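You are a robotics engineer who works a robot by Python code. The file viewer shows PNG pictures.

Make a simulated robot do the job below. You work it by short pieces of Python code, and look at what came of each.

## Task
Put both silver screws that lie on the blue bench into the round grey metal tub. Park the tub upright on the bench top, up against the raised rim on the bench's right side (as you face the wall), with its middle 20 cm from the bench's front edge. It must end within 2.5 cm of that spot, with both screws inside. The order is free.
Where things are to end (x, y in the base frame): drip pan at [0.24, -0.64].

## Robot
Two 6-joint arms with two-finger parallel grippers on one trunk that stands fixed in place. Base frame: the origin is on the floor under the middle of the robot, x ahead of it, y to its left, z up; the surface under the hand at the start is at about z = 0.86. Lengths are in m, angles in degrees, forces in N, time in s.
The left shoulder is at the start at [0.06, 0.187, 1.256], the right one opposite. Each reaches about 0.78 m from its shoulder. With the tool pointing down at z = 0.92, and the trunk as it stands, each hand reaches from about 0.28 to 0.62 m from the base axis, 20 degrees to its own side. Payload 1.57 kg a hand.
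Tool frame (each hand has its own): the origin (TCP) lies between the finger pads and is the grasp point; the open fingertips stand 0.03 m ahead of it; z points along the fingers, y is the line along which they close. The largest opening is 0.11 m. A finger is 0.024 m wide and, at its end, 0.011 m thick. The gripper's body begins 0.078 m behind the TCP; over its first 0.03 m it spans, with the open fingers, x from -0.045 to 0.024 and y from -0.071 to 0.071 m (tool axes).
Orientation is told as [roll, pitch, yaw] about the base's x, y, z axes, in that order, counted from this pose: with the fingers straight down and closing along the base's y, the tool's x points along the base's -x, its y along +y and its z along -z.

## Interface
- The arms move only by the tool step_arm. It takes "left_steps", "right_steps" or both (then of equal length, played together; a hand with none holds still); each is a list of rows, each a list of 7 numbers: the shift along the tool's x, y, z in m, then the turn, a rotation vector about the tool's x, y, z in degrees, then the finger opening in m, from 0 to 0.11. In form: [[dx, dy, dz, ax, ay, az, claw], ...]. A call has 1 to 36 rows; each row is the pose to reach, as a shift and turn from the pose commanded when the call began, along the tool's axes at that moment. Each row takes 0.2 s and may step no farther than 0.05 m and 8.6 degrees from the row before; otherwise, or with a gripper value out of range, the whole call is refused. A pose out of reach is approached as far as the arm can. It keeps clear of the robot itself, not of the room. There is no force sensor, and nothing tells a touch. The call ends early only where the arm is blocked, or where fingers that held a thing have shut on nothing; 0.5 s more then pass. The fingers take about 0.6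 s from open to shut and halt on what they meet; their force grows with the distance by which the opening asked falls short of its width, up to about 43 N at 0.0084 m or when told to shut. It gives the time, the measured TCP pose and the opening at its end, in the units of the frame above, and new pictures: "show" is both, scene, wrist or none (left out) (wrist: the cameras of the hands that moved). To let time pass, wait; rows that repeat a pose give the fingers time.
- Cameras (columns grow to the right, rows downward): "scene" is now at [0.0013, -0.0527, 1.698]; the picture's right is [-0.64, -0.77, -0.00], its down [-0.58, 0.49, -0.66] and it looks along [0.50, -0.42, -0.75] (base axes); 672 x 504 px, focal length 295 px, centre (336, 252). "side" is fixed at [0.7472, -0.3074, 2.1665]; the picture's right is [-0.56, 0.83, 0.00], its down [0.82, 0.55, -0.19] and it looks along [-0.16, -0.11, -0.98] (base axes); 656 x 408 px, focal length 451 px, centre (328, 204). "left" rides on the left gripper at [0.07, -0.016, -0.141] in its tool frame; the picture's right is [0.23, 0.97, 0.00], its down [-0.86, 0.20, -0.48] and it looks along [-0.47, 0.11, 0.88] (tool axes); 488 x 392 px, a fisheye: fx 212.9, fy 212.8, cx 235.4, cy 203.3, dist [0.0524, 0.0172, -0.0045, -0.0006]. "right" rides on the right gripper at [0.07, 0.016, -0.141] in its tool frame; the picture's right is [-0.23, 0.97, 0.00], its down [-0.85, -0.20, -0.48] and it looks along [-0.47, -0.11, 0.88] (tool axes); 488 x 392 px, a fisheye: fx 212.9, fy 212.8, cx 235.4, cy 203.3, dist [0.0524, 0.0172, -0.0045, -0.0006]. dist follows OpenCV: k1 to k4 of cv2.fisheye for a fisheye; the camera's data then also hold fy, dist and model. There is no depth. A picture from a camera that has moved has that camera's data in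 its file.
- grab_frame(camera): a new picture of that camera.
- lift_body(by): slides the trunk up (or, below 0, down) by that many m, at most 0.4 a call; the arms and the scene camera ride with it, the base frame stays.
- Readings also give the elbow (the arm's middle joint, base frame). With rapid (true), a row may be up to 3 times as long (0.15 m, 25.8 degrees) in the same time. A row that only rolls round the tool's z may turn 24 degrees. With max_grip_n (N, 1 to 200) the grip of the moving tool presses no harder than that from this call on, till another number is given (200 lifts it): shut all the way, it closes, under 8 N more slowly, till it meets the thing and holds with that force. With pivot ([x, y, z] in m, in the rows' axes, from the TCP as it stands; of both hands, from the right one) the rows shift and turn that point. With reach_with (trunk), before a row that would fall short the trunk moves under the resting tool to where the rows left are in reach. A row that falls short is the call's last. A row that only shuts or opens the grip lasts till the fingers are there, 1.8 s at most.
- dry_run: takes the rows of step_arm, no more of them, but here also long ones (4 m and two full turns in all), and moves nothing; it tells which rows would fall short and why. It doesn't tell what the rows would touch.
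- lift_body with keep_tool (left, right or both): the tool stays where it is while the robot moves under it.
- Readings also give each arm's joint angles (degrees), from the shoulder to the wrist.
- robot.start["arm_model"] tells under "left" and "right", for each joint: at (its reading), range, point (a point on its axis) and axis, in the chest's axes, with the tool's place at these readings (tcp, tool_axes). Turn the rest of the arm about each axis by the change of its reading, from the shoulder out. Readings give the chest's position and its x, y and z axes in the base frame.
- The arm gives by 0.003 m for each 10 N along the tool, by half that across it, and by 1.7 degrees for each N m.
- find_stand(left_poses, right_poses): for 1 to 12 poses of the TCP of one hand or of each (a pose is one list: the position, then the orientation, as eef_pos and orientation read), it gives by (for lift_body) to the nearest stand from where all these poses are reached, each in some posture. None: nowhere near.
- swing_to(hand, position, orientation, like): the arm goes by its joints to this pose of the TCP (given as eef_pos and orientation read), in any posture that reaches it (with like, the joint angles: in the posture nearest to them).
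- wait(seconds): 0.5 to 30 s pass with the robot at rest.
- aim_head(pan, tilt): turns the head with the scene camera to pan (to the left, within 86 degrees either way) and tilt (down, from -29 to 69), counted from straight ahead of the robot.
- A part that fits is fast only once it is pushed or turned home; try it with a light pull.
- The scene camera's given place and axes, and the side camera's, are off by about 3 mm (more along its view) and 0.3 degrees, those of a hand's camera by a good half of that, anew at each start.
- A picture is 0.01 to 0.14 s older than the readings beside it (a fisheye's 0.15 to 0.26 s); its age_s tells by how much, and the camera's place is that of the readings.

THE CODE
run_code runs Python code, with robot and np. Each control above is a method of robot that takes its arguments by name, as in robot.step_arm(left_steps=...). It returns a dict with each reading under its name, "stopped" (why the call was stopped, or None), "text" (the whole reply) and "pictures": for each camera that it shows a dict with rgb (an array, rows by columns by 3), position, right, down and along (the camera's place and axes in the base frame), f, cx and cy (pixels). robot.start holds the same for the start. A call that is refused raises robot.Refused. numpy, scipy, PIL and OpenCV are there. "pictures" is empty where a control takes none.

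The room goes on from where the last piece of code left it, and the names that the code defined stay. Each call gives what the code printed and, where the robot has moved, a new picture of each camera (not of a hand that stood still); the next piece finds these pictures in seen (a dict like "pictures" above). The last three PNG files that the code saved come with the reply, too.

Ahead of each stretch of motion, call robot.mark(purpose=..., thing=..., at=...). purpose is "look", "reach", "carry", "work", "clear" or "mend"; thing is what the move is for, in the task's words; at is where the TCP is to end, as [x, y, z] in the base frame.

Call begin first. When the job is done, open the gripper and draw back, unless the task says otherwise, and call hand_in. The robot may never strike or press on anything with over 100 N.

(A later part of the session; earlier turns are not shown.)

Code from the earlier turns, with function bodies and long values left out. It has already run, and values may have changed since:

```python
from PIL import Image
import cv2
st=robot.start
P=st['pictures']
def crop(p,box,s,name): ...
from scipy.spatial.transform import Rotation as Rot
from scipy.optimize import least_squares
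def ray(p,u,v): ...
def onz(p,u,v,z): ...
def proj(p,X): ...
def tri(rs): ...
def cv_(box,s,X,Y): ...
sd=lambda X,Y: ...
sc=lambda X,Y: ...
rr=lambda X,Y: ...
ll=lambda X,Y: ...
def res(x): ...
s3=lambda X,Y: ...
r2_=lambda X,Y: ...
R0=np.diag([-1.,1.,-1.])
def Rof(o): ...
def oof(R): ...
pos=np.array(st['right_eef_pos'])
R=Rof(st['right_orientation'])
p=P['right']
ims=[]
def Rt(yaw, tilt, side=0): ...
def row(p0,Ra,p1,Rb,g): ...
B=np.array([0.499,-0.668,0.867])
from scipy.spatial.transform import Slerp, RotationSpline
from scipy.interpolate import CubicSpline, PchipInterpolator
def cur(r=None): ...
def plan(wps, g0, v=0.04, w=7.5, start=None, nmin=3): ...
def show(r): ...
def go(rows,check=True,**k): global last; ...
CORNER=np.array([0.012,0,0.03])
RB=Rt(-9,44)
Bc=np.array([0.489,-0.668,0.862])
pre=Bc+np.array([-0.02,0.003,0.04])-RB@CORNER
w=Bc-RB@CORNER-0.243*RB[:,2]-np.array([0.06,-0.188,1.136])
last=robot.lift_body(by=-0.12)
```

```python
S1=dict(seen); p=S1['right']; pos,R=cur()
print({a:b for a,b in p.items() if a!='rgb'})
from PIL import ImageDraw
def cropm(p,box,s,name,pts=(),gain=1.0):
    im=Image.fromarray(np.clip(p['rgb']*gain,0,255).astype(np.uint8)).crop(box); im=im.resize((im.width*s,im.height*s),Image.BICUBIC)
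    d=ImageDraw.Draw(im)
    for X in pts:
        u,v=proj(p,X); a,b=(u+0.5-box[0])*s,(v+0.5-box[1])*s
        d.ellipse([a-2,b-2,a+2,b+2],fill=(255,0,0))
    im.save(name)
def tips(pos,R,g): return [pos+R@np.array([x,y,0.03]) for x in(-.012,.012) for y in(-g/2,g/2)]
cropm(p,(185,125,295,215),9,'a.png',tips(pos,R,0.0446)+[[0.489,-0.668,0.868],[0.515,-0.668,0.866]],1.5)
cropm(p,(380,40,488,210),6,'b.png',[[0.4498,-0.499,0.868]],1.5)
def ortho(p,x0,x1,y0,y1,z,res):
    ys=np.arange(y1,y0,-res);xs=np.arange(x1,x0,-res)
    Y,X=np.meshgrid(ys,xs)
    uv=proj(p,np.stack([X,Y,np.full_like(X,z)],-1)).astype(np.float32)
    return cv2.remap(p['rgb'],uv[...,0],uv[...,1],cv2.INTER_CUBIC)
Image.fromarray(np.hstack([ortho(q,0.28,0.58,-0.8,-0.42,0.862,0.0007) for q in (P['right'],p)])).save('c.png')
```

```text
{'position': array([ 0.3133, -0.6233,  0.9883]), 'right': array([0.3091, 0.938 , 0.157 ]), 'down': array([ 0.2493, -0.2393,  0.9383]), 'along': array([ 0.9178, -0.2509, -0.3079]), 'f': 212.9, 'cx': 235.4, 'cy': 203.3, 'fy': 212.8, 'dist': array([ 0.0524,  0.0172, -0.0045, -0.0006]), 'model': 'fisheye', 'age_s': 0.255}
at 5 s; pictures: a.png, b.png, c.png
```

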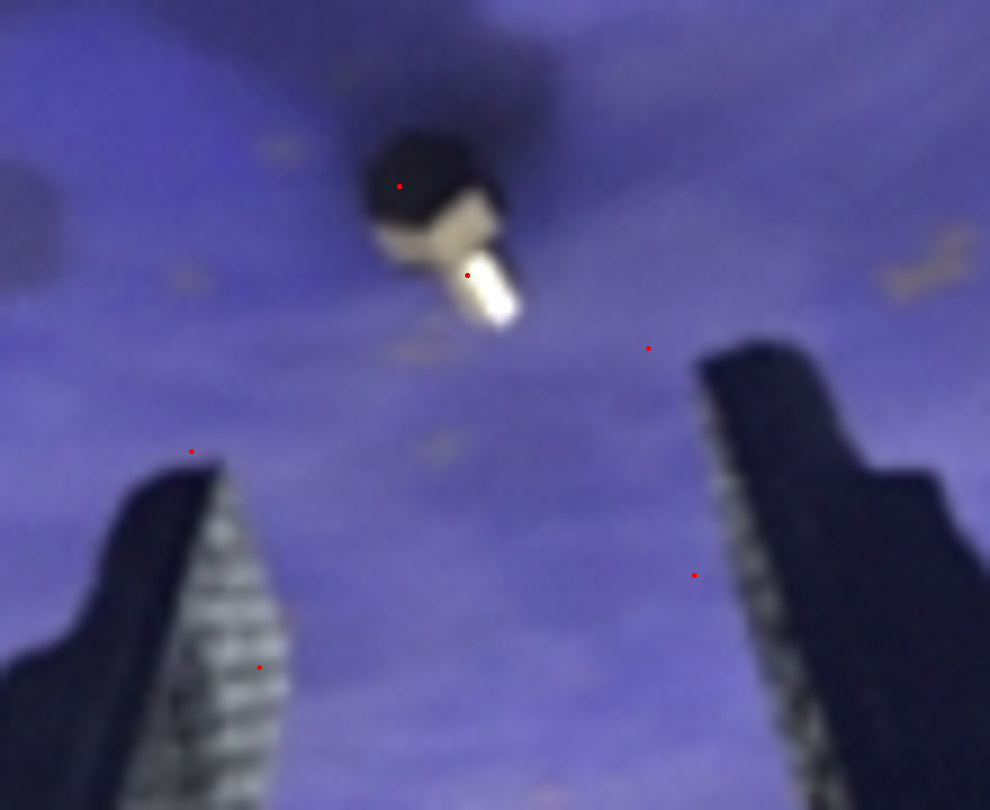

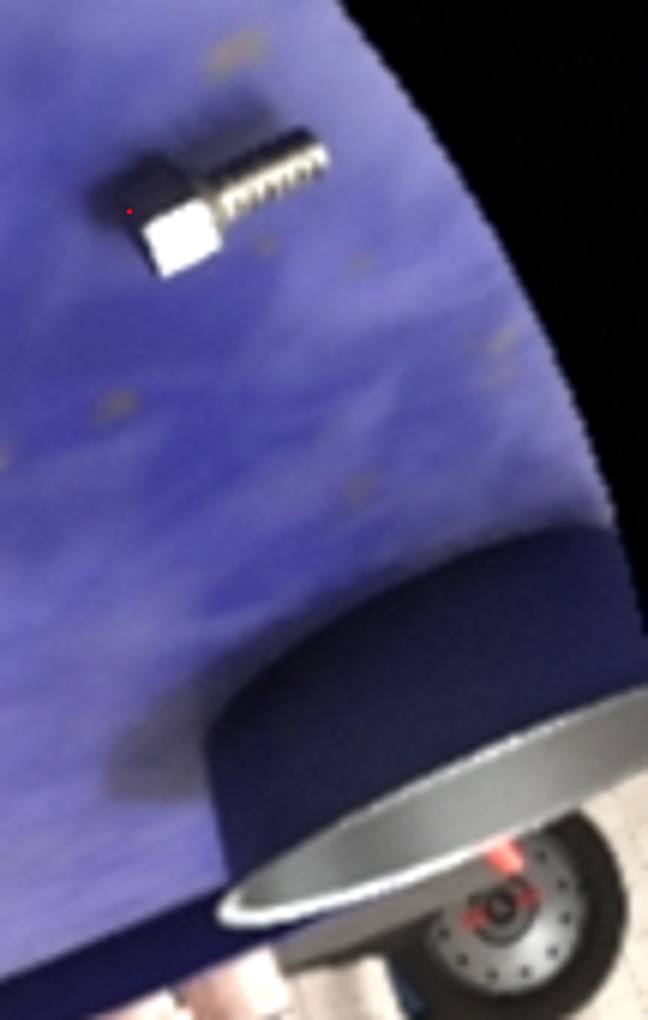

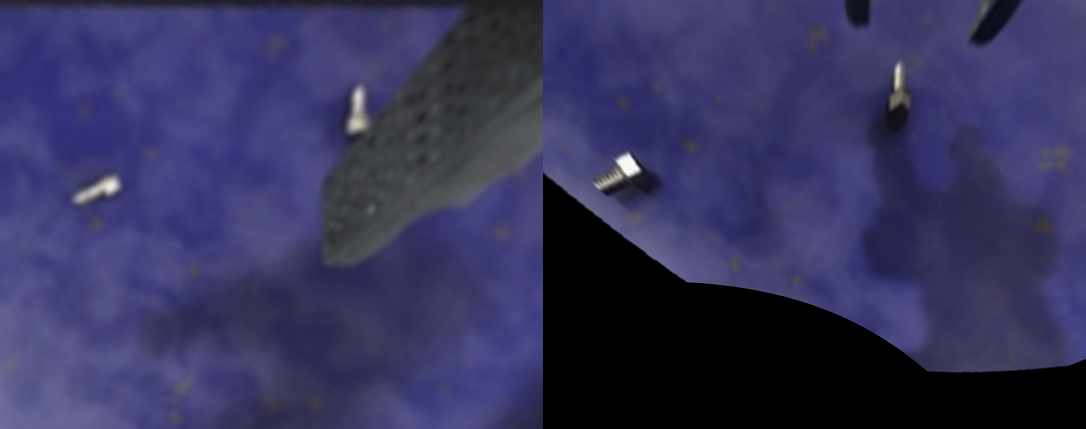

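```python
def o2uv(q,a,b): return proj(q,[0.58-b*0.0007,-0.42-a*0.0007,0.862])
f0=[(275,44),(84,110),(151,154),(97,225),(500,232),(193,271),(254,287)]
f1=[(818,38),(624,103),(691,147),(636,218),(1045,226),(735,264),(797,282)]
OB=[]
for i,(a,b) in enumerate(zip(f0,f1)):
    OB.append(('right',P['right'],i,o2uv(P['right'],*a))); OB.append(('right',S1['right'],i,o2uv(S1['right'],b[0]-543,b[1])))
for i,q in enumerate([(187,293),(420,352),(382,268),(484,237)]): OB.append(('side',P['side'],i,np.array(sd(*q))))
OB.append(('side',P['side'],4,np.array(s3(570,256))))
for i,q in enumerate([(190,360),(376,298),(298,221),(357,113)]): OB.append(('left',P['left'],i,np.array(ll(*q))))
a9=lambda X,Y: np.array(cv_((185,125),9,X,Y))
pos1,R1=cur(); pos0,R00=cur(st)
FO=[(S1['right'],pos1,R1,-0.0223,a9(220,462)),(S1['right'],pos1,R1,0.0223,a9(697,361)),
    (P['right'],pos0,R00,-0.055,proj(P['right'],pos0+R00@np.array([0.010,-0.055,0.0325]))),(P['right'],pos0,R00,0.055,proj(P['right'],pos0+R00@np.array([0.012,0.055,0.025])))]
def adj(p,c):
    M=np.array([p['right'],p['down'],p['along']]).T
    q=dict(p); q['position']=p['position']+M@c[:3]; M2=M@Rot.from_rotvec(c[3:]).as_matrix()
    q['right'],q['down'],q['along']=M2.T; return q
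names=['right','left','side']; sig={'right':[.002]*3+[.004]*3,'left':[.002]*3+[.004]*3,'side':[.003,.003,.006]+[.005]*3}
def resb(x):
    C={n:x[6*i:6*i+6] for i,n in enumerate(names)}; z=x[18]; dg=x[19]; XY=x[20:].reshape(-1,2)
    r=[C[n]/sig[n] for n in names]+[[dg/0.0007]]
    for n,q,i,uv in OB: r.append((proj(adj(q,C[n]),[*XY[i],z])-uv)/0.5)
    for q,ps,Rr,y,uv in FO: r.append((proj(adj(q,C['right']),ps+Rr@np.array([0.012,y+np.sign(y)*dg,0.03]))-uv)/0.7)
    return np.concatenate(r)
x0=np.r_[np.zeros(18),0.862,0,np.array([[0.58-b*0.0007,-0.42-a*0.0007] for a,b in f0]).ravel()]
rb=least_squares(resb,x0,x_scale=1e-3); x=rb.x
cov=np.linalg.inv(rb.jac.T@rb.jac)
print(x[:18].reshape(3,6),x[18],np.sqrt(cov[18,18]),x[19],np.sqrt(np.mean(rb.fun**2)),rb.fun[-8:])
CAL={n:x[6*i:6*i+6] for i,n in enumerate(names)}; ZB=x[18]
q=adj(S1['right'],CAL['right']); q0=adj(P['right'],CAL['right']); qs=adj(P['side'],CAL['side']); ql=adj(P['left'],CAL['left'])
print('B head',tri([ray(q,*a9(433,197)),ray(q0,*rr(243,424)),ray(qs,*sd(173,156)),ray(ql,*ll(94,235))]))
print('B tip',tri([ray(q,*a9(497,305)),ray(q0,*rr(263,474)),ray(qs,*sd(149,189)),ray(ql,*ll(100,282))]))
print('head sides',onz(q,*a9(365,200),ZB+.007),onz(q,*a9(497,185),ZB+.007))
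b6=lambda X,Y: cv_((380,40),6,X,Y)
print('A head',tri([ray(q,*b6(170,213)),ray(q0,*rr(622,250)),ray(qs,*sd(450,256)),ray(ql,*ll(328,175))]))
print('A tip',tri([ray(q,*b6(320,148)),ray(q0,*rr(686,212)),ray(qs,*sd(495,263)),ray(ql,*ll(367,151))]))
```

```text
[[-0.0031 -0.0014 -0.0024 -0.004   0.0038 -0.0023]
 [-0.0006 -0.0005 -0.0004  0.0017 -0.0015  0.0004]
 [ 0.0009  0.0001  0.0036 -0.0013  0.0041 -0.0032]] 0.862292233453144 0.000883843653946845 0.0007385691451207426 0.648731343270377 [-1.1382 -0.0766 -2.5781 -0.2364  1.5353  0.0398  1.8897 -0.2934]
B head (array([ 0.4878, -0.6675,  0.8711]), [np.float64(0.0019255668833412058), np.float64(0.0004140308704345821), np.float64(0.0003053982207115699), np.float64(0.0013386344511204264)])
B tip (array([ 0.5126, -0.6675,  0.8719]), [np.float64(0.0011806992963654752), np.float64(0.000900010313179261), np.float64(0.00015629253806982523), np.float64(0.00045641225311995594)])
head sides [ 0.4843 -0.6734  0.8693] [ 0.4894 -0.6594  0.8693]
A head (array([ 0.4464, -0.497 ,  0.8706]), [np.float64(0.0020071498329022057), np.float64(0.0018197141979242257), np.float64(0.0008966499798678777), np.float64(0.001976594160854982)])
A tip (array([ 0.4354, -0.4723,  0.871 ]), [np.float64(0.0009300010571291526), np.float64(0.00045146904203847646), np.float64(0.0008499417975846777), np.float64(0.000917366925064328)])
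at 5 s; pictures: none, as the robot has not moved
```

```python
RB=Rt(-6.5,44.5)
gB=np.array([0.4885,-0.667,0.8642])-RB@CORNER
robot.mark(purpose='reach',thing='far silver screw',at=[float(a) for a in gB])
r=go(plan([(gB,RB,0.04)],0.045,v=0.02),show='wrist')
pos,R=cur(); print(gB,pos+R@CORNER)
q=adj(r['pictures']['right'],CAL['right'])
cropm(q,(185,135,295,225),9,'a.png',tips(pos,R,0.04)+[[0.4878,-0.6675,0.8711],[0.5126,-0.6675,0.8719]],1.5)
```

```text
None 5.9 [0.4757, -0.665, 0.8932] [0.5, -44.3, -7.1] 0.0415 [61.7, 76.4, 0.0, 44.7, 54.9, 44.7, -90.8] [0.0018, -0.0018, 1.1349]
[ 0.4761 -0.6656  0.894 ] [ 0.488  -0.6663  0.8633]
at 6 s; pictures: scene, right, side, a.png
```

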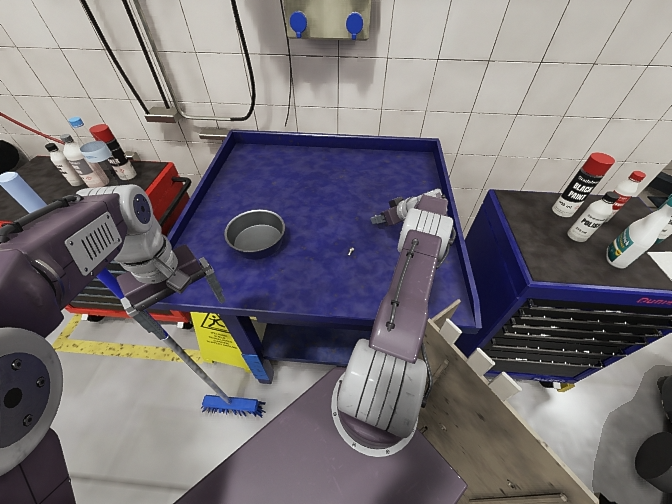

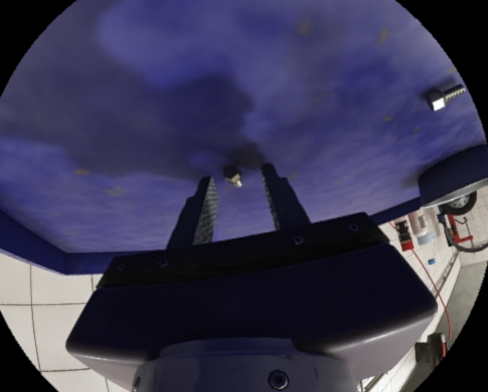

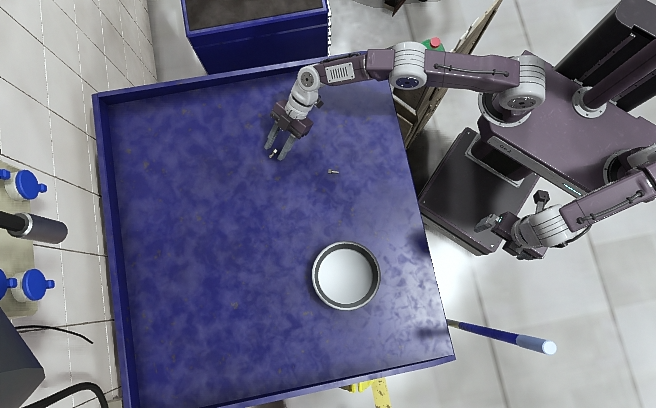

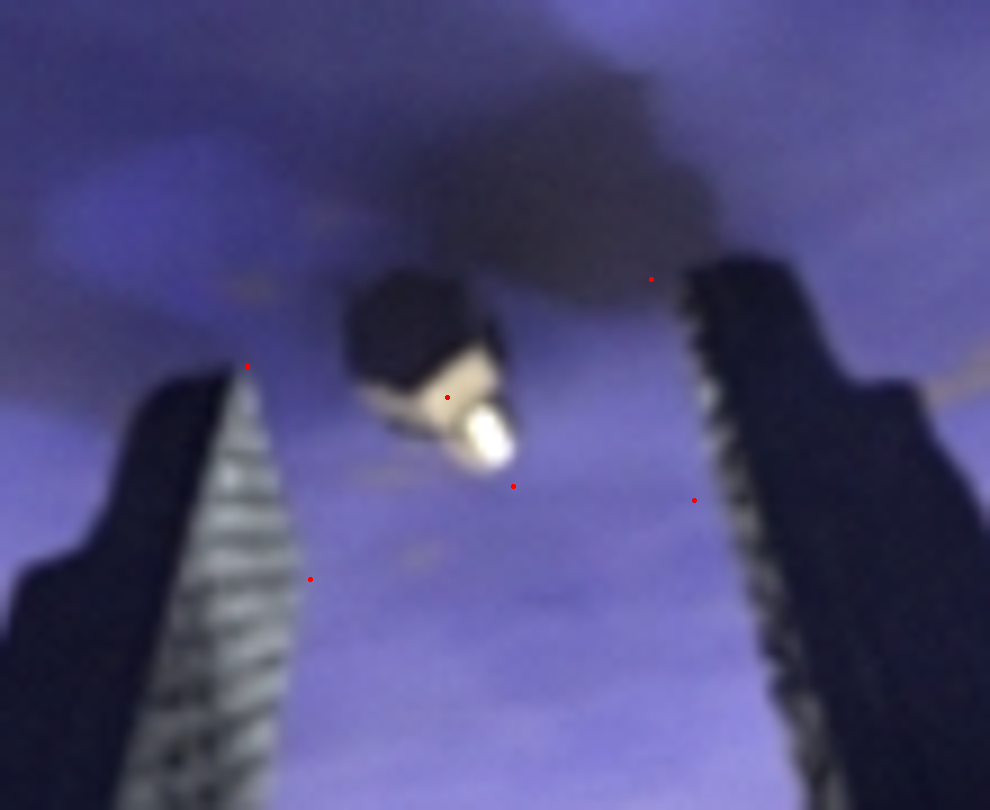

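```python
g=robot.grab_frame(camera='right'); print(g['text'])
S2=g['pictures']['right']; print(S2['position'],r['pictures']['right']['position'],S2['along'],r['pictures']['right']['along'])
q=adj(S2,CAL['right'])
cropm(q,(185,135,295,225),9,'a.png',tips(pos,R,0.0415)+[[0.4878,-0.6675,0.8711],[0.5126,-0.6675,0.8719]],1.5)
Image.fromarray(np.hstack([ortho(adj(qq,CAL['right']),0.28,0.58,-0.8,-0.42,0.862,0.0007) for qq in (S1['right'],S2)])).save('c.png')
```

```text
taken
[ 0.3286 -0.6305  0.9457] [ 0.3286 -0.6305  0.9457] [ 0.9283 -0.2176 -0.3013] [ 0.9283 -0.2176 -0.3013]
at 6 s; pictures: a.png, c.png
```

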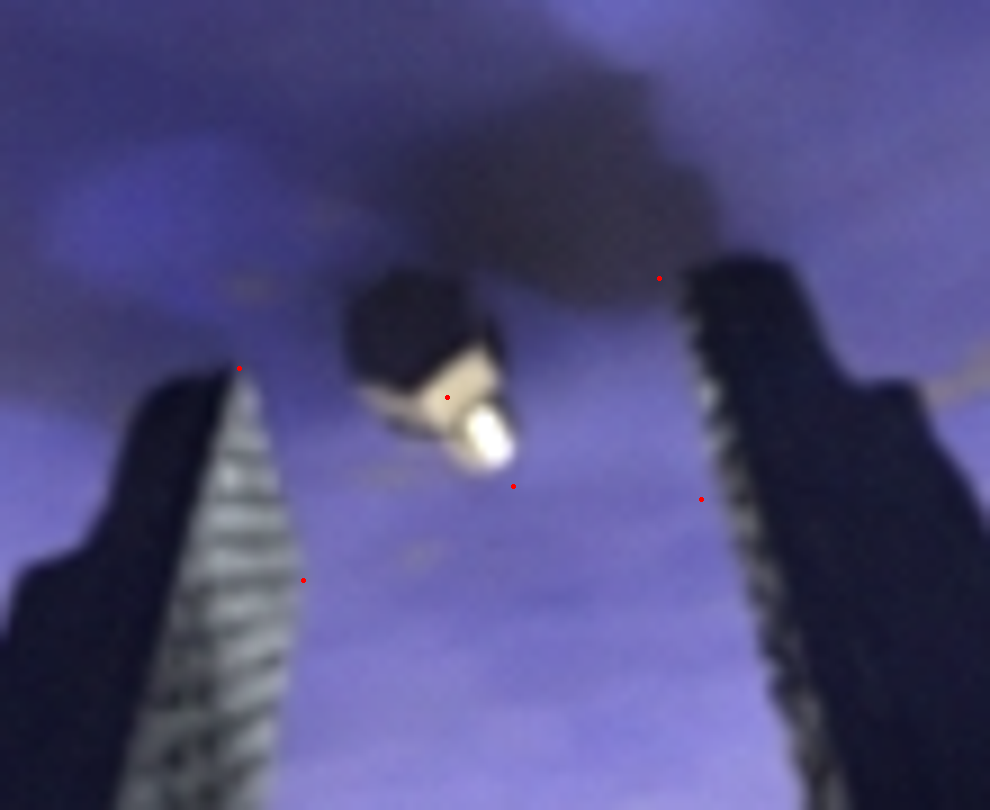

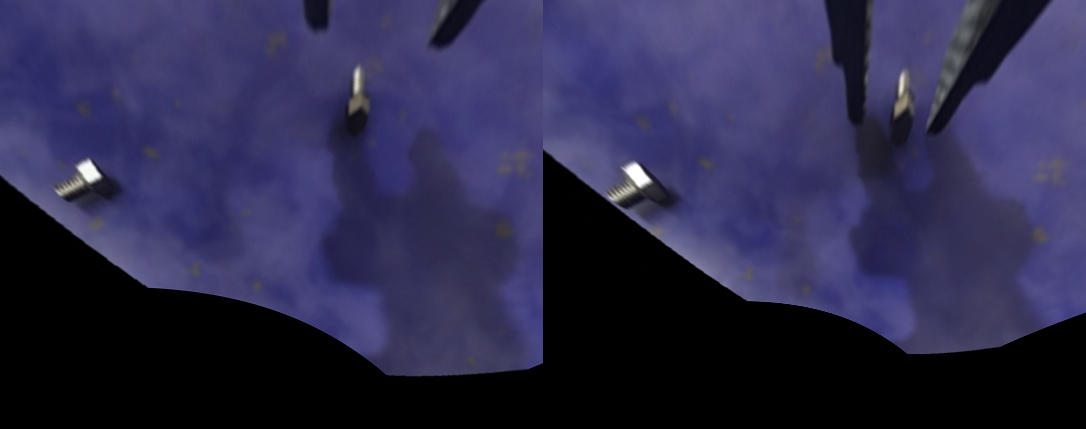

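```python
f2=[(825,58),(643,122),(706,163),(657,232),(1040,236),(748,274),(805,290)]
for i,b in enumerate(f2): OB.append(('right',S2,i,o2uv(adj(S2,CAL['right']),b[0]-543,b[1])))
a9b=lambda X,Y: np.array(cv_((185,135),9,X,Y))
for i,(a,b) in enumerate([((283,150),(252,287)),((420,351),(388,474)),((442,446),(421,556))]):
    OB.append(('right',S1['right'],7+i,a9(*a))); OB.append(('right',S2,7+i,a9b(*b)))
pos2,R2=cur()
FO+=[(S2,pos2,R2,-0.02075,a9b(237,366)),(S2,pos2,R2,0.02075,a9b(682,271))]
views=[id(P['right']),id(S1['right']),id(S2)]
def resb(x,sp=0.0005,sr=0.002):
    C={n:x[6*i:6*i+6] for i,n in enumerate(names)}; z=x[18]; dg=x[19]; N=x[20:38].reshape(3,6); XY=x[38:].reshape(-1,2)
    r=[C[n]/sig[n] for n in names]+[[dg/0.0015]]+[(N/([sp]*3+[sr]*3)).ravel()]
    for n,q,i,uv in OB:
        qq=adj(q,C[n])
        if id(q) in views: qq=adj(qq,N[views.index(id(q))])
        r.append((proj(qq,[*XY[i],z])-uv)/0.4)
    for q,ps,Rr,y,uv in FO: r.append((proj(adj(q,C['right']),ps+Rr@np.array([0.012,y+np.sign(y)*dg,0.03]))-uv)/0.7)
    return np.concatenate(r)
x0=np.r_[x[:20],np.zeros(18),x[20:34],0.48,-0.68,0.55,-0.68,0.6,-0.7]
for sp,sr in [(0.0001,0.0003),(0.0005,0.002),(0.001,0.004)]:
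    rb=least_squares(resb,x0,x_scale=1e-3,args=(sp,sr)); xx=rb.x
    cov=np.linalg.inv(rb.jac.T@rb.jac)
    print(xx[:6],xx[18],np.sqrt(cov[18,18]),xx[19],np.sum(rb.fun**2),len(rb.fun)-len(xx)); N=xx[20:38].reshape(3,6); print(N)
    qa,qb,qc=[adj(adj(v,xx[:6]),n) for v,n in zip((P['right'],S1['right'],S2),N)]
    H=tri([ray(qb,*a9(433,197)),ray(qa,*rr(243,424)),ray(qc,*a9b(423,350))]); print('head',H)
    M=np.array([qc['right'],qc['down'],qc['along']]); qn=adj(S2,xx[:6]); Mn=np.array([qn['right'],qn['down'],qn['along']])
    Hn=qn['position']+Mn.T@(M@(H[0]-qc['position'])); print('head rel corner',Hn-(pos2+R2@CORNER))
```

```text
[-0.0034 -0.0004 -0.0028 -0.0005  0.0049 -0.0127] 0.8556905454145051 0.0006628131437396113 0.0010832589164102313 398.7982190173772 63
[[ 0.0001  0.     -0.     -0.0001  0.0003 -0.    ]
 [-0.0006 -0.0004  0.0002  0.0004 -0.001  -0.0008]
 [ 0.0005  0.0004 -0.0002 -0.0003  0.0007  0.0007]]
head (array([ 0.493 , -0.6698,  0.8644]), [np.float64(0.0007454904444025605), np.float64(0.000451410512243683), np.float64(0.0005420265715277415)])
head rel corner [ 0.0049 -0.0041  0.0005]
[-0.0031 -0.0006 -0.0029 -0.0012  0.0016 -0.0018] 0.858797411604129 0.0009165312528792915 0.0010948624031316846 85.16937678196086 63
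[[ 0.0003  0.0001 -0.0001 -0.001   0.0016  0.0001]
 [-0.0009 -0.0014  0.001   0.0005 -0.0029 -0.0023]
 [ 0.0007  0.0014 -0.001  -0.0001  0.0018  0.002 ]]
head (array([ 0.4908, -0.6696,  0.8657]), [np.float64(0.0007114529612451741), np.float64(0.000896537956375182), np.float64(0.00025613307851529986)])
head rel corner [ 0.0031 -0.0042  0.0006]
[-0.0029 -0.0007 -0.0026 -0.0012  0.0004 -0.001 ] 0.8590204454439161 0.0012188425593912958 0.0010491661752502907 54.0358039979203 63
[[ 0.0004  0.0003 -0.0002 -0.0016  0.0018  0.0006]
 [-0.0009 -0.002   0.0011 -0.0019 -0.0031 -0.0019]
 [ 0.0005  0.0018 -0.0011  0.0012  0.0019  0.0018]]
head (array([ 0.491 , -0.6697,  0.8657]), [np.float64(0.000851484894446186), np.float64(0.0009798946213233639), np.float64(0.00022604756693382508)])
head rel corner [ 0.0033 -0.0042  0.0004]
at 6 s; pictures: none, as the robot has not moved
```

```python
CAL={n:xx[6*i:6*i+6] for i,n in enumerate(names)}; ZB=0.859
pos,R=cur(); tgt=pos+np.array([0.002,-0.0035,-0.0042])
robot.mark(purpose='reach',thing='far silver screw',at=[float(a) for a in tgt])
rw=[float(a) for a in row(pos,R,tgt,R,0.04)]
r=go([rw,rw[:6]+[0.0]],max_grip_n=25)
pos,R=cur(); print(pos+R@CORNER)
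q=adj(robot.grab_frame(camera='right')['pictures']['right'],CAL['right'])
cropm(q,(185,135,295,225),9,'a.png',[],1.5)
```

```text
None 7.9 [0.4772, -0.6677, 0.8897] [0.2, -44.5, -6.9] 0.0104 [61.6, 78.4, 0.0, 41.4, 53.7, 45.3, -89.1] [0.0015, -0.0015, 1.1349]
[ 0.4896 -0.6691  0.8599]
at 8 s; pictures: scene, right, side, a.png
```

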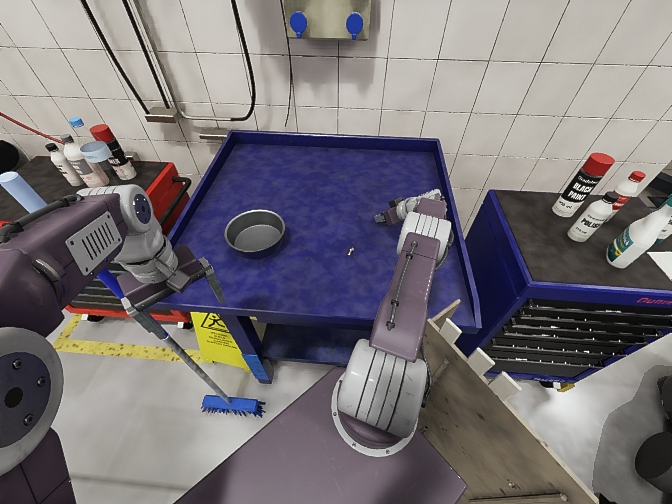

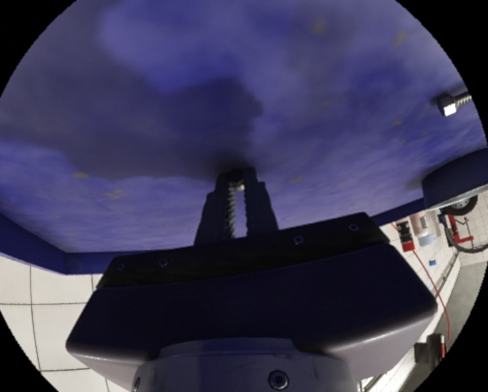

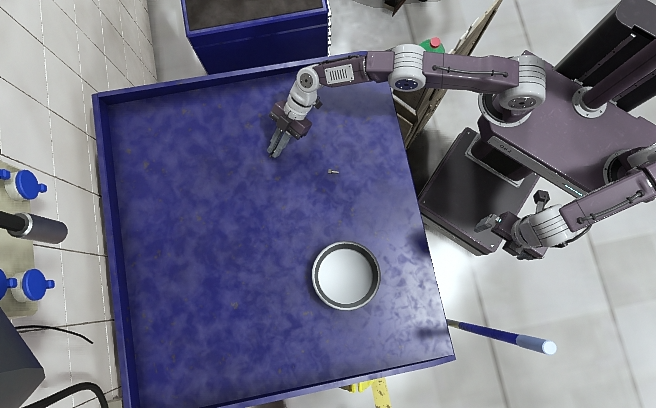

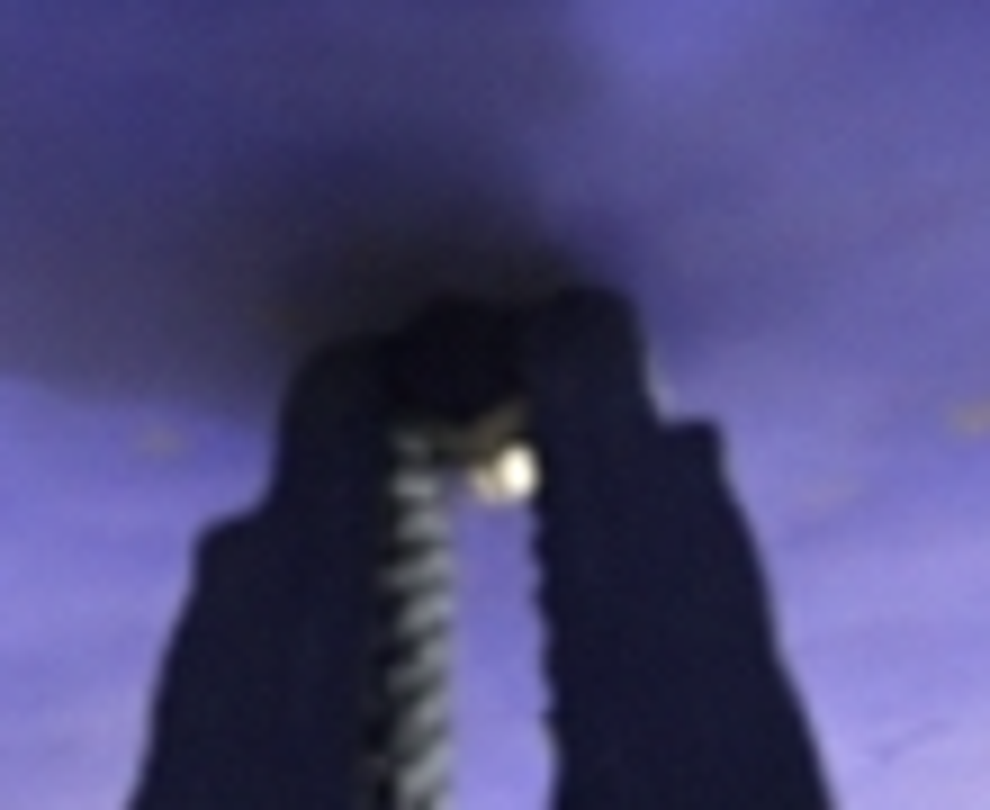

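```python
RT=Rt(-15,28); 
def cp(c,R): return np.array(c)-R@CORNER
end=cp([0.69,-0.29,0.870],RT)
Ra_=Rt(-8,44); Rm=Rt(-12,35)
wps=[(cp([0.495,-0.645,0.915],Ra_),Ra_,0),(cp([0.585,-0.46,0.965],Rm),Rm,0),(cp([0.672,-0.305,0.95],RT),RT,0),(end,RT,0)]
robot.mark(purpose='carry',thing='far silver screw',at=[float(a) for a in end])
rows=plan(wps,0.0); print(len(rows))
r=go(rows)
```

```text
16
None 11.5 [0.6874, -0.288, 0.9029] [-0.1, -28.5, -14.5] 0.0104 [7.9, 69.9, 0.0, 47.6, -5.8, 34.3, 10.6] [0.0022, -0.0012, 1.1366]
at 12 s; pictures: scene, right, side
```

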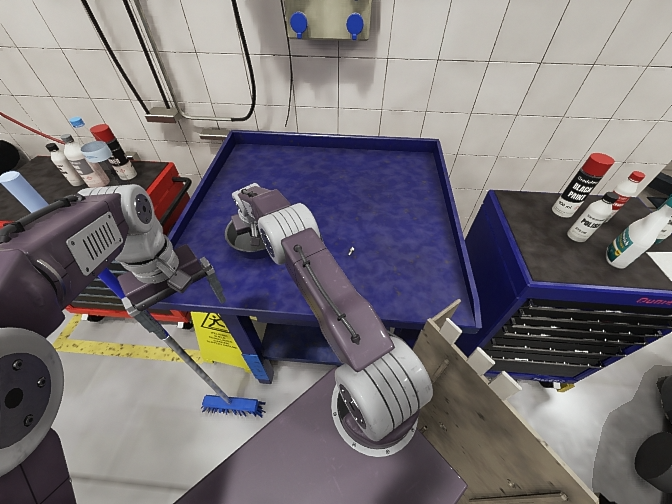

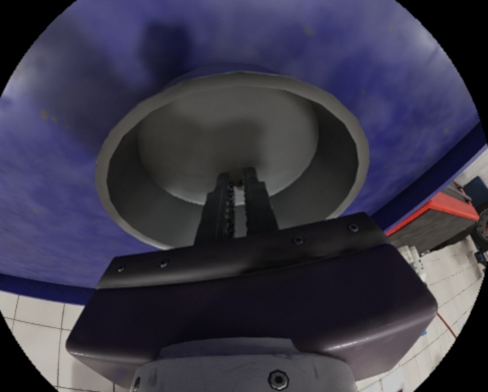

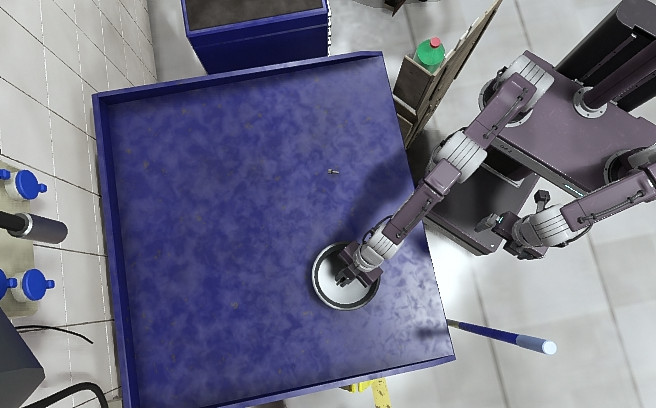

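```python
S3=dict(seen)
qs=adj(P['side'],CAL['side']); ql=adj(P['left'],CAL['left'])
Ah=np.array([onz(qb,*b6(170,213),.8657),onz(qa,*rr(622,250),.8657),onz(qs,*sd(450,256),.8657),onz(ql,*ll(328,175),.8657)])
At=np.array([onz(qb,*b6(320,148),.8657),onz(qa,*rr(686,212),.8657),onz(qs,*sd(495,263),.8657),onz(ql,*ll(367,151),.8657)])
print(Ah,At); Ah=Ah.mean(0);At=At.mean(0); yawA=np.degrees(np.arctan2(*(Ah-At)[1::-1])); print(yawA)
assert abs(yawA+65)<10
pos,R=cur()
robot.mark(purpose='clear',thing='far silver screw',at=[float(a) for a in pos])
go([[0,0,0,0,0,0,0.04]],check=False)
RA=Rt(yawA,0); gA=Ah*0.85+At*0.15; gA[2]=0.8905
robot.mark(purpose='reach',thing='near silver screw',at=[float(a) for a in gA])
R1_=Rt(-20,26);R2_=Rt(-42,12)
wps=[(cp([0.672,-0.297,0.94],R1_),R1_,0.04),(cp([0.57,-0.385,0.962],R2_),R2_,0.04),(gA+[0.01,0.008,0.065],RA,0.04),(gA+[0,0,0.03],RA,0.04)]
r=go(plan(wps,0.04))
```

```text
[[ 0.4479 -0.4951  0.8657]
 [ 0.4489 -0.4993  0.8657]
 [ 0.4475 -0.4973  0.8657]
 [ 0.4505 -0.5004  0.8657]] [[ 0.4383 -0.471   0.8657]
 [ 0.4388 -0.4724  0.8657]
 [ 0.4361 -0.4727  0.8657]
 [ 0.4381 -0.4761  0.8657]]
-66.47636579887248
None 12.4 [0.6858, -0.2875, 0.8987] [0.2, -28.1, -15.1] 0.0396 [7.8, 70.0, 0.0, 47.6, -5.8, 34.4, 11.2] [0.002, -0.0008, 1.136]
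None 15.3 [0.4503, -0.4981, 0.9248] [-0.3, -0.1, -66.2] 0.0396 [38.2, 57.6, 0.0, 61.1, -0.4, 61.2, 28.2] [0.0011, -0.0007, 1.1347]
at 15 s; pictures: scene, right, side
```

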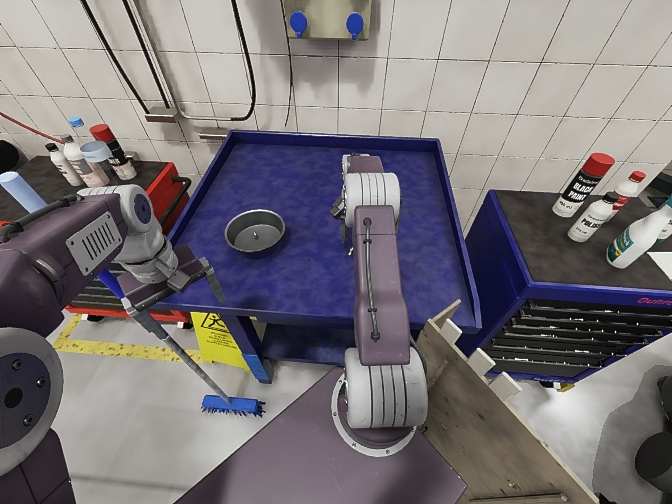

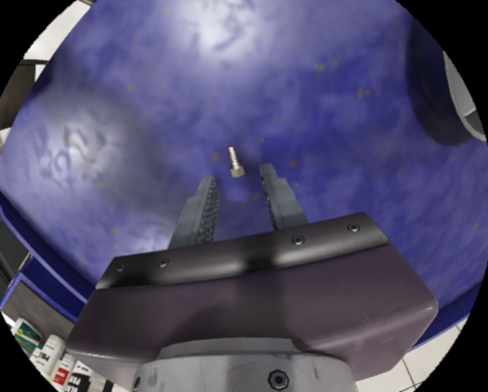

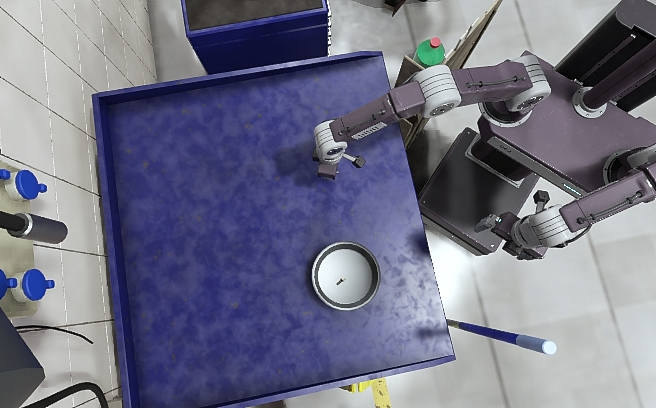

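```python
S4=dict(seen)
def camM(p): return np.array([p['right'],p['down'],p['along']]).T
Rtc=R00.T@camM(P['right']); ttc=R00.T@(P['right']['position']-pos0); print(ttc)
def pose_of(p):
    R=Rot.from_matrix(camM(p)@Rtc.T).as_matrix(); return p['position']-R@ttc,R
g=robot.grab_frame(camera='right'); print(g.keys())
for p in (r['pictures'].get('right'),S4['right'],g['pictures']['right']):
    if p: a,b=pose_of(p); print(a,oof(b))
print('cmd',gA+[0,0,0.03])
p=g['pictures']['right']; pos,R=pose_of(p); q=adj(p,CAL['right'])
cropm(q,(185,125,305,215),9,'a.png',tips(pos,R,0.0396)+[Ah,At]+[[*xy,0.859] for xy in xx[38:].reshape(-1,2)],1.2)
```

```text
[ 0.0702  0.015  -0.1421]
dict_keys(['stopped', 'text', 'taken', 'pictures'])
[ 0.4509 -0.4965  0.9249] [ -0.2123  -0.1744 -66.3134]
[ 0.4509 -0.4965  0.9249] [ -0.2123  -0.1744 -66.3134]
cmd [ 0.4471 -0.4943  0.9205]
at 15 s; pictures: a.png
```

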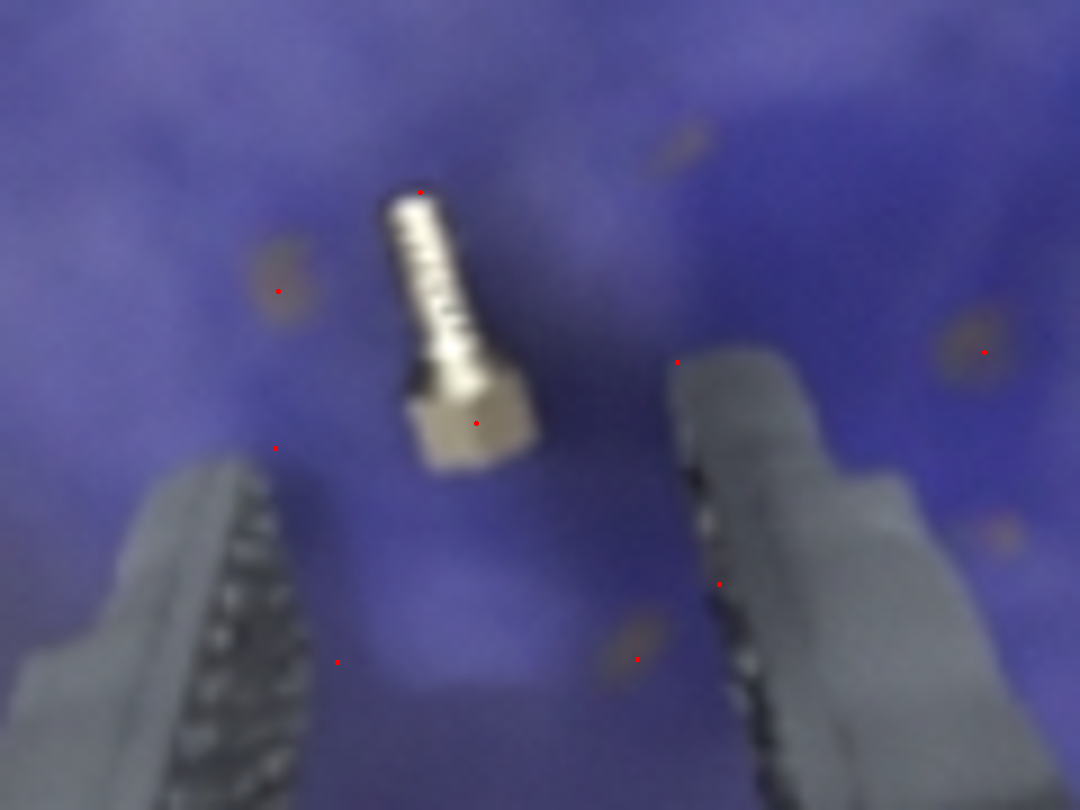

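```python
def T(p,R): M=np.eye(4);M[:3,:3]=R;M[:3,3]=p;return M
ms=[T(a,Rof(b)) for a,b in [([0.3135,-0.4841,1.0429],[0.1,0.1,-0.1]),([0.4574,-0.663,0.9349],[-0.2,-44.1,-8.6]),([0.4757,-0.665,0.8932],[0.5,-44.3,-7.1]),([0.4772,-0.6677,0.8897],[0.2,-44.5,-6.9]),([0.6874,-0.288,0.9029],[-0.1,-28.5,-14.5]),([0.6858,-0.2875,0.8987],[0.2,-28.1,-15.1]),([0.4503,-0.4981,0.9248],[-0.3,-0.1,-66.2])]]
tg=[T(pre,Rt(-9,44)),T(gB,RB),T(tgt,ms[2][:3,:3]),T(end,RT),ms[4],T(gA+[0,0,0.03],RA)]
ch=[np.eye(4)]
for m,t in zip(ms,tg): ch.append(ch[-1]@np.linalg.inv(m)@t)
def fitcmd(verbose=False):
    def rs(v):
        T0=ms[0]@T(v[:3],Rot.from_rotvec(v[3:]).as_matrix()); o=[]
        for m,c in zip(ms,ch):
            C=T0@c; o.append(np.r_[(m[:3,3]-C[:3,3])/0.001,Rot.from_matrix(m[:3,:3]@C[:3,:3].T).as_rotvec(degrees=True)/0.25])
        return np.concatenate(o)
    s=least_squares(rs,np.zeros(6),x_scale=1e-3); v=s.x
    if verbose: print(s.fun.reshape(-1,6).round(1))
    C=ms[0]@T(v[:3],Rot.from_rotvec(v[3:]).as_matrix())@ch[-1]
    return C[:3,3],C[:3,:3]
a,b=fitcmd(True); print(a,oof(b))
```

```text
[[ 0.2 -0.5 -1.6  0.3  0.5 -0.8]
 [-0.2 -0.8  0.9 -0.4  0.2  0.3]
 [-0.6 -0.2  0.1  1.2  0.8 -0.7]
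 [-1.2  0.6  0.7  0.2  0.1 -0.8]
 [ 0.9  1.   1.7 -0.6 -1.7  1.1]
 [-0.7  1.5 -2.5  0.8 -0.4 -0.8]
 [ 1.7 -1.6  0.7 -0.1  0.5  0.3]]
[ 0.4486 -0.4965  0.9241] [ -0.1801  -0.1357 -66.2824]
at 15 s; pictures: none, as the robot has not moved
```

```python
def cur(r=None): return fitcmd()
def go(rows,check=True,**k):
    global last
    if check:
        t=robot.dry_run(right_steps=rows)['text']
        if 'every row is in reach' not in t:
            print('NOT RUN',t); return None
    last=robot.step_arm(right_steps=rows,**k); show(last)
    ch.append(ch[-1]@T(rows[-1][:3],Rot.from_rotvec(rows[-1][3:6],degrees=True).as_matrix())); ms.append(T(last['right_eef_pos'],Rof(last['right_orientation'])))
    return last
gA=np.array([0.4465,-0.4945,0.890])
robot.mark(purpose='reach',thing='near silver screw',at=[float(a) for a in gA])
rows=plan([(gA,RA,0.04)],0.04,v=0.025); rows.append(rows[-1][:6]+[0.0])
r=go(rows,max_grip_n=25)
q=adj(robot.grab_frame(camera='right')['pictures']['right'],CAL['right'])
cropm(q,(185,135,295,225),9,'a.png',[],1.3)
cropm(S3['right'],(80,55,385,265),4,'b.png',[],1.6)
```

```text
None 17.9 [0.4474, -0.492, 0.8888] [-0.1, 0.2, -66.7] 0.0108 [38.3, 60.3, 0.0, 63.9, 0.1, 55.9, 28.4] [0.0008, -0.0006, 1.1347]
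at 18 s; pictures: scene, right, side, a.png, b.png
```

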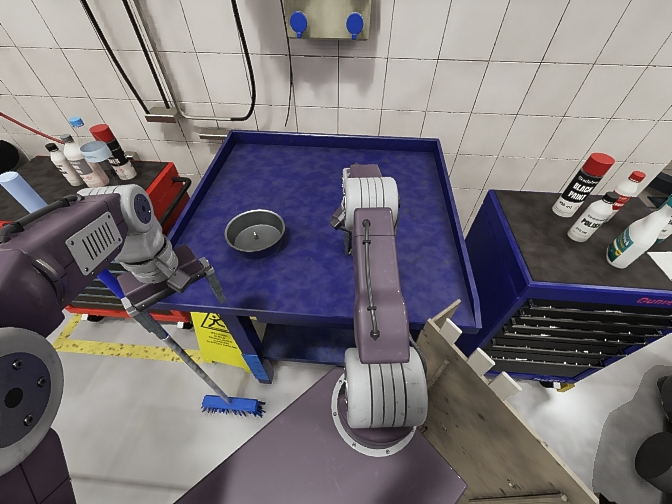

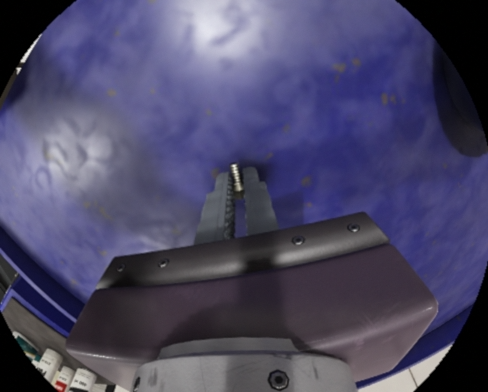

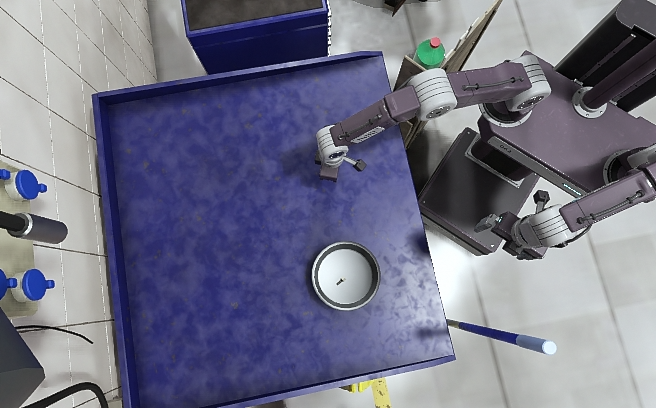

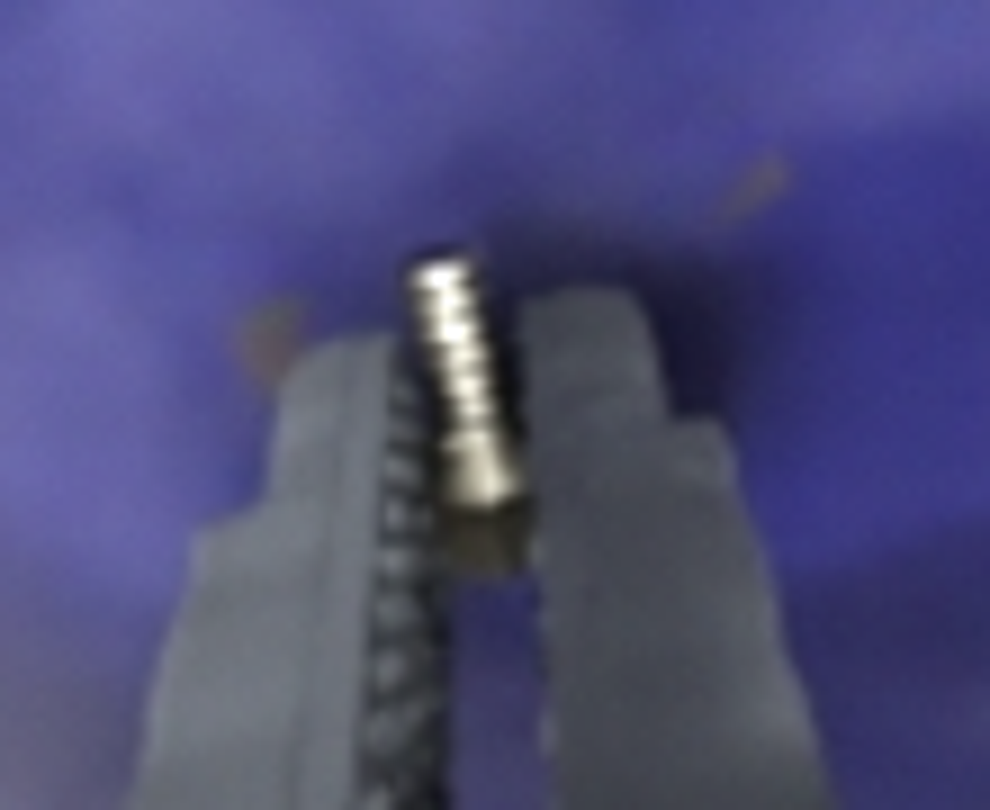

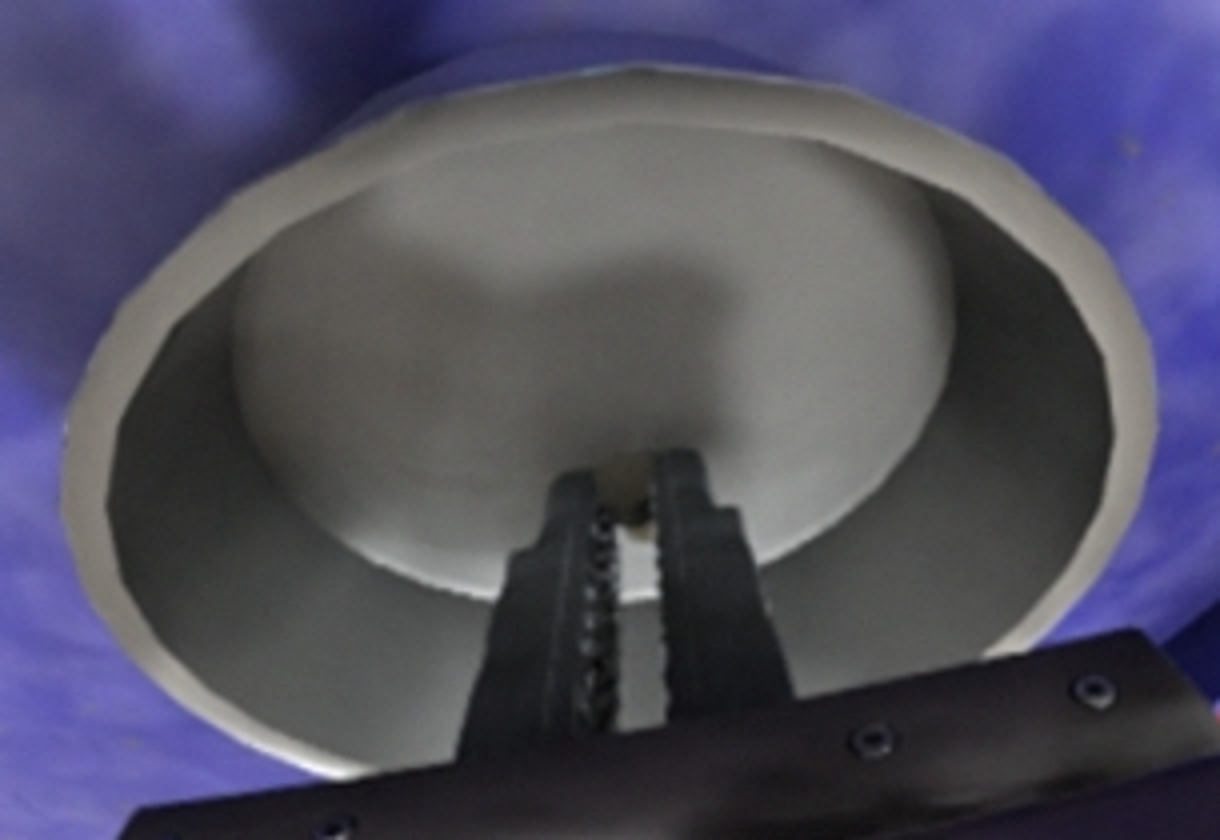

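```python
q3=adj(S3['right'],CAL['right']); b4=lambda X,Y: cv_((80,55),4,X,Y)
def fitc(obs,x0):
    s=least_squares(lambda x:[np.linalg.norm(onz(c,*u,x[2])[:2]-x[:2])-x[3] for c,u in obs],x0); print(s.x,np.abs(s.fun).max()); return s.x
rim=fitc([(qs,sd(*u)) for u in [(360,778),(705,778),(530,604),(535,952),(410,655),(655,655),(655,900),(412,900)]]+[(q3,b4(*u)) for u in [(62,480),(120,303),(235,195),(410,108),(640,65),(850,90),(1010,160),(1110,258),(1158,410),(1100,575),(110,635),(250,757)]],[.68,-.29,.92,.095])
rin=fitc([(qs,sd(*u)) for u in [(375,778),(691,778),(530,619),(535,938)]]+[(q3,b4(*u)) for u in [(108,500),(175,325),(270,240),(640,123),(940,192),(1055,270),(1113,440),(1060,575),(165,650)]],[.68,-.29,.92,.087])
bot=fitc([(qs,sd(*u)) for u in [(390,780),(663,780),(527,645),(527,918)]]+[(q3,b4(*u)) for u in [(233,340),(275,470),(400,572),(640,603),(820,533),(925,420),(955,310)]],[.68,-.29,.865,.077])
def Rl(yaw,lean,az):
    ax=np.array([np.sin(np.radians(az)),-np.cos(np.radians(az)),0])
    return Rot.from_rotvec(ax*lean,degrees=True).as_matrix()@Rt(yaw,0)
def tp(c,R): return np.array(c)-0.03*R[:,2]
RD=Rl(-75,22,-9); print(RD[:,2])
endA=tp([0.669,-0.277,0.876],RD)
Rm=Rl(-70,10,-15)
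wps=[(tp([0.455,-0.483,0.915],RA),RA,0),(tp([0.56,-0.38,0.962],Rm),Rm,0),(tp([0.655,-0.283,0.95],RD),RD,0),(endA,RD,0)]
robot.mark(purpose='carry',thing='near silver screw',at=[float(a) for a in endA])
r=go(plan(wps,0.0))
```

```text
[ 0.6785 -0.2882  0.9172  0.0941] 0.0024781475581753393
[ 0.6785 -0.2877  0.914   0.0868] 0.0006635622976419592
[ 0.6803 -0.2882  0.8629  0.0771] 0.0017769854117203054
[ 0.37   -0.0586 -0.9272]
None 21.6 [0.6562, -0.2761, 0.9017] [20.2, -8.6, -76.7] 0.0108 [8.2, 65.7, 0.0, 53.6, -0.7, 38.8, 67.4] [0.0014, -0.0017, 1.1363]
at 22 s; pictures: scene, right, side
```

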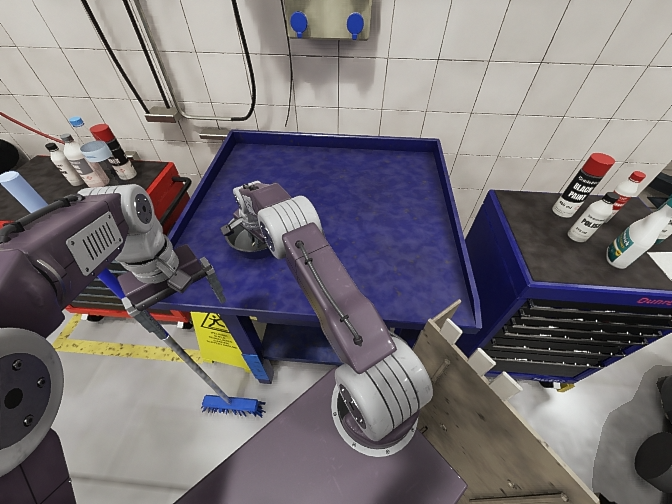

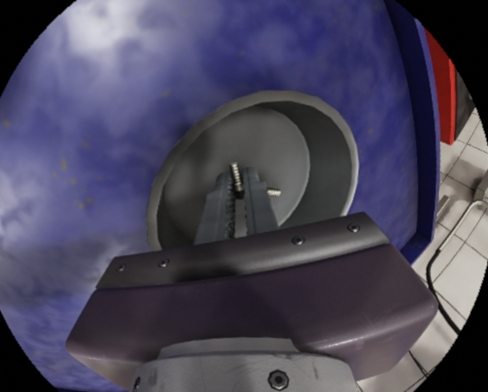

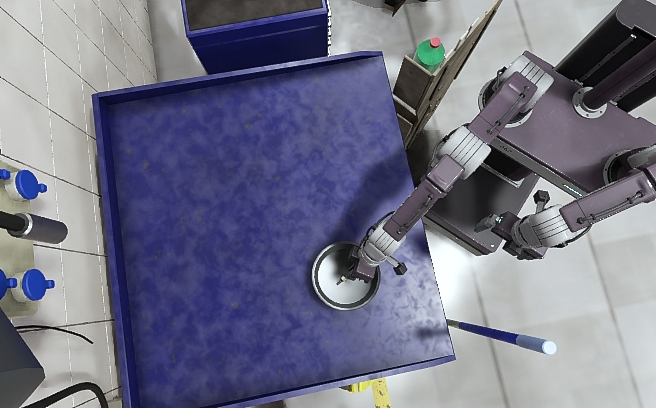

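```python
pos,R=cur()
robot.mark(purpose='clear',thing='near silver screw',at=[float(a) for a in pos])
go([[0,0,0,0,0,0,0.03]],check=False)
TC=np.array([0.679,-0.288]); az=-9; u=np.array([np.cos(np.radians(az)),np.sin(np.radians(az))])
RG=Rl(az-90,14,az); gT=np.r_[TC-0.0878*u,0.906]
Rm=Rl(-85,20,-9)
wps=[(tp([0.645,-0.276,0.93],Rm),Rm,0.035),(gT-0.072*RG[:,2]+np.r_[0.014*u,0],RG,0.05),(gT-0.04*RG[:,2]+np.r_[0.002*u,0],RG,0.05),(gT,RG,0.05)]
robot.mark(purpose='reach',thing='round grey metal tub',at=[float(a) for a in gT])
r=go(plan(wps,0.03,v=0.028))
```

```text
None 22.2 [0.6559, -0.2754, 0.9031] [20.2, -8.6, -76.7] 0.0296 [8.2, 65.8, 0.0, 53.1, -0.6, 39.2, 67.3] [0.0013, -0.0016, 1.1363]
None 24.4 [0.5931, -0.2733, 0.9067] [13.8, 0.0, -99.1] 0.0486 [9.1, 56.6, 0.0, 69.7, 0.2, 39.6, 89.9] [0.0012, -0.0017, 1.1363]
at 24 s; pictures: scene, right, side
```

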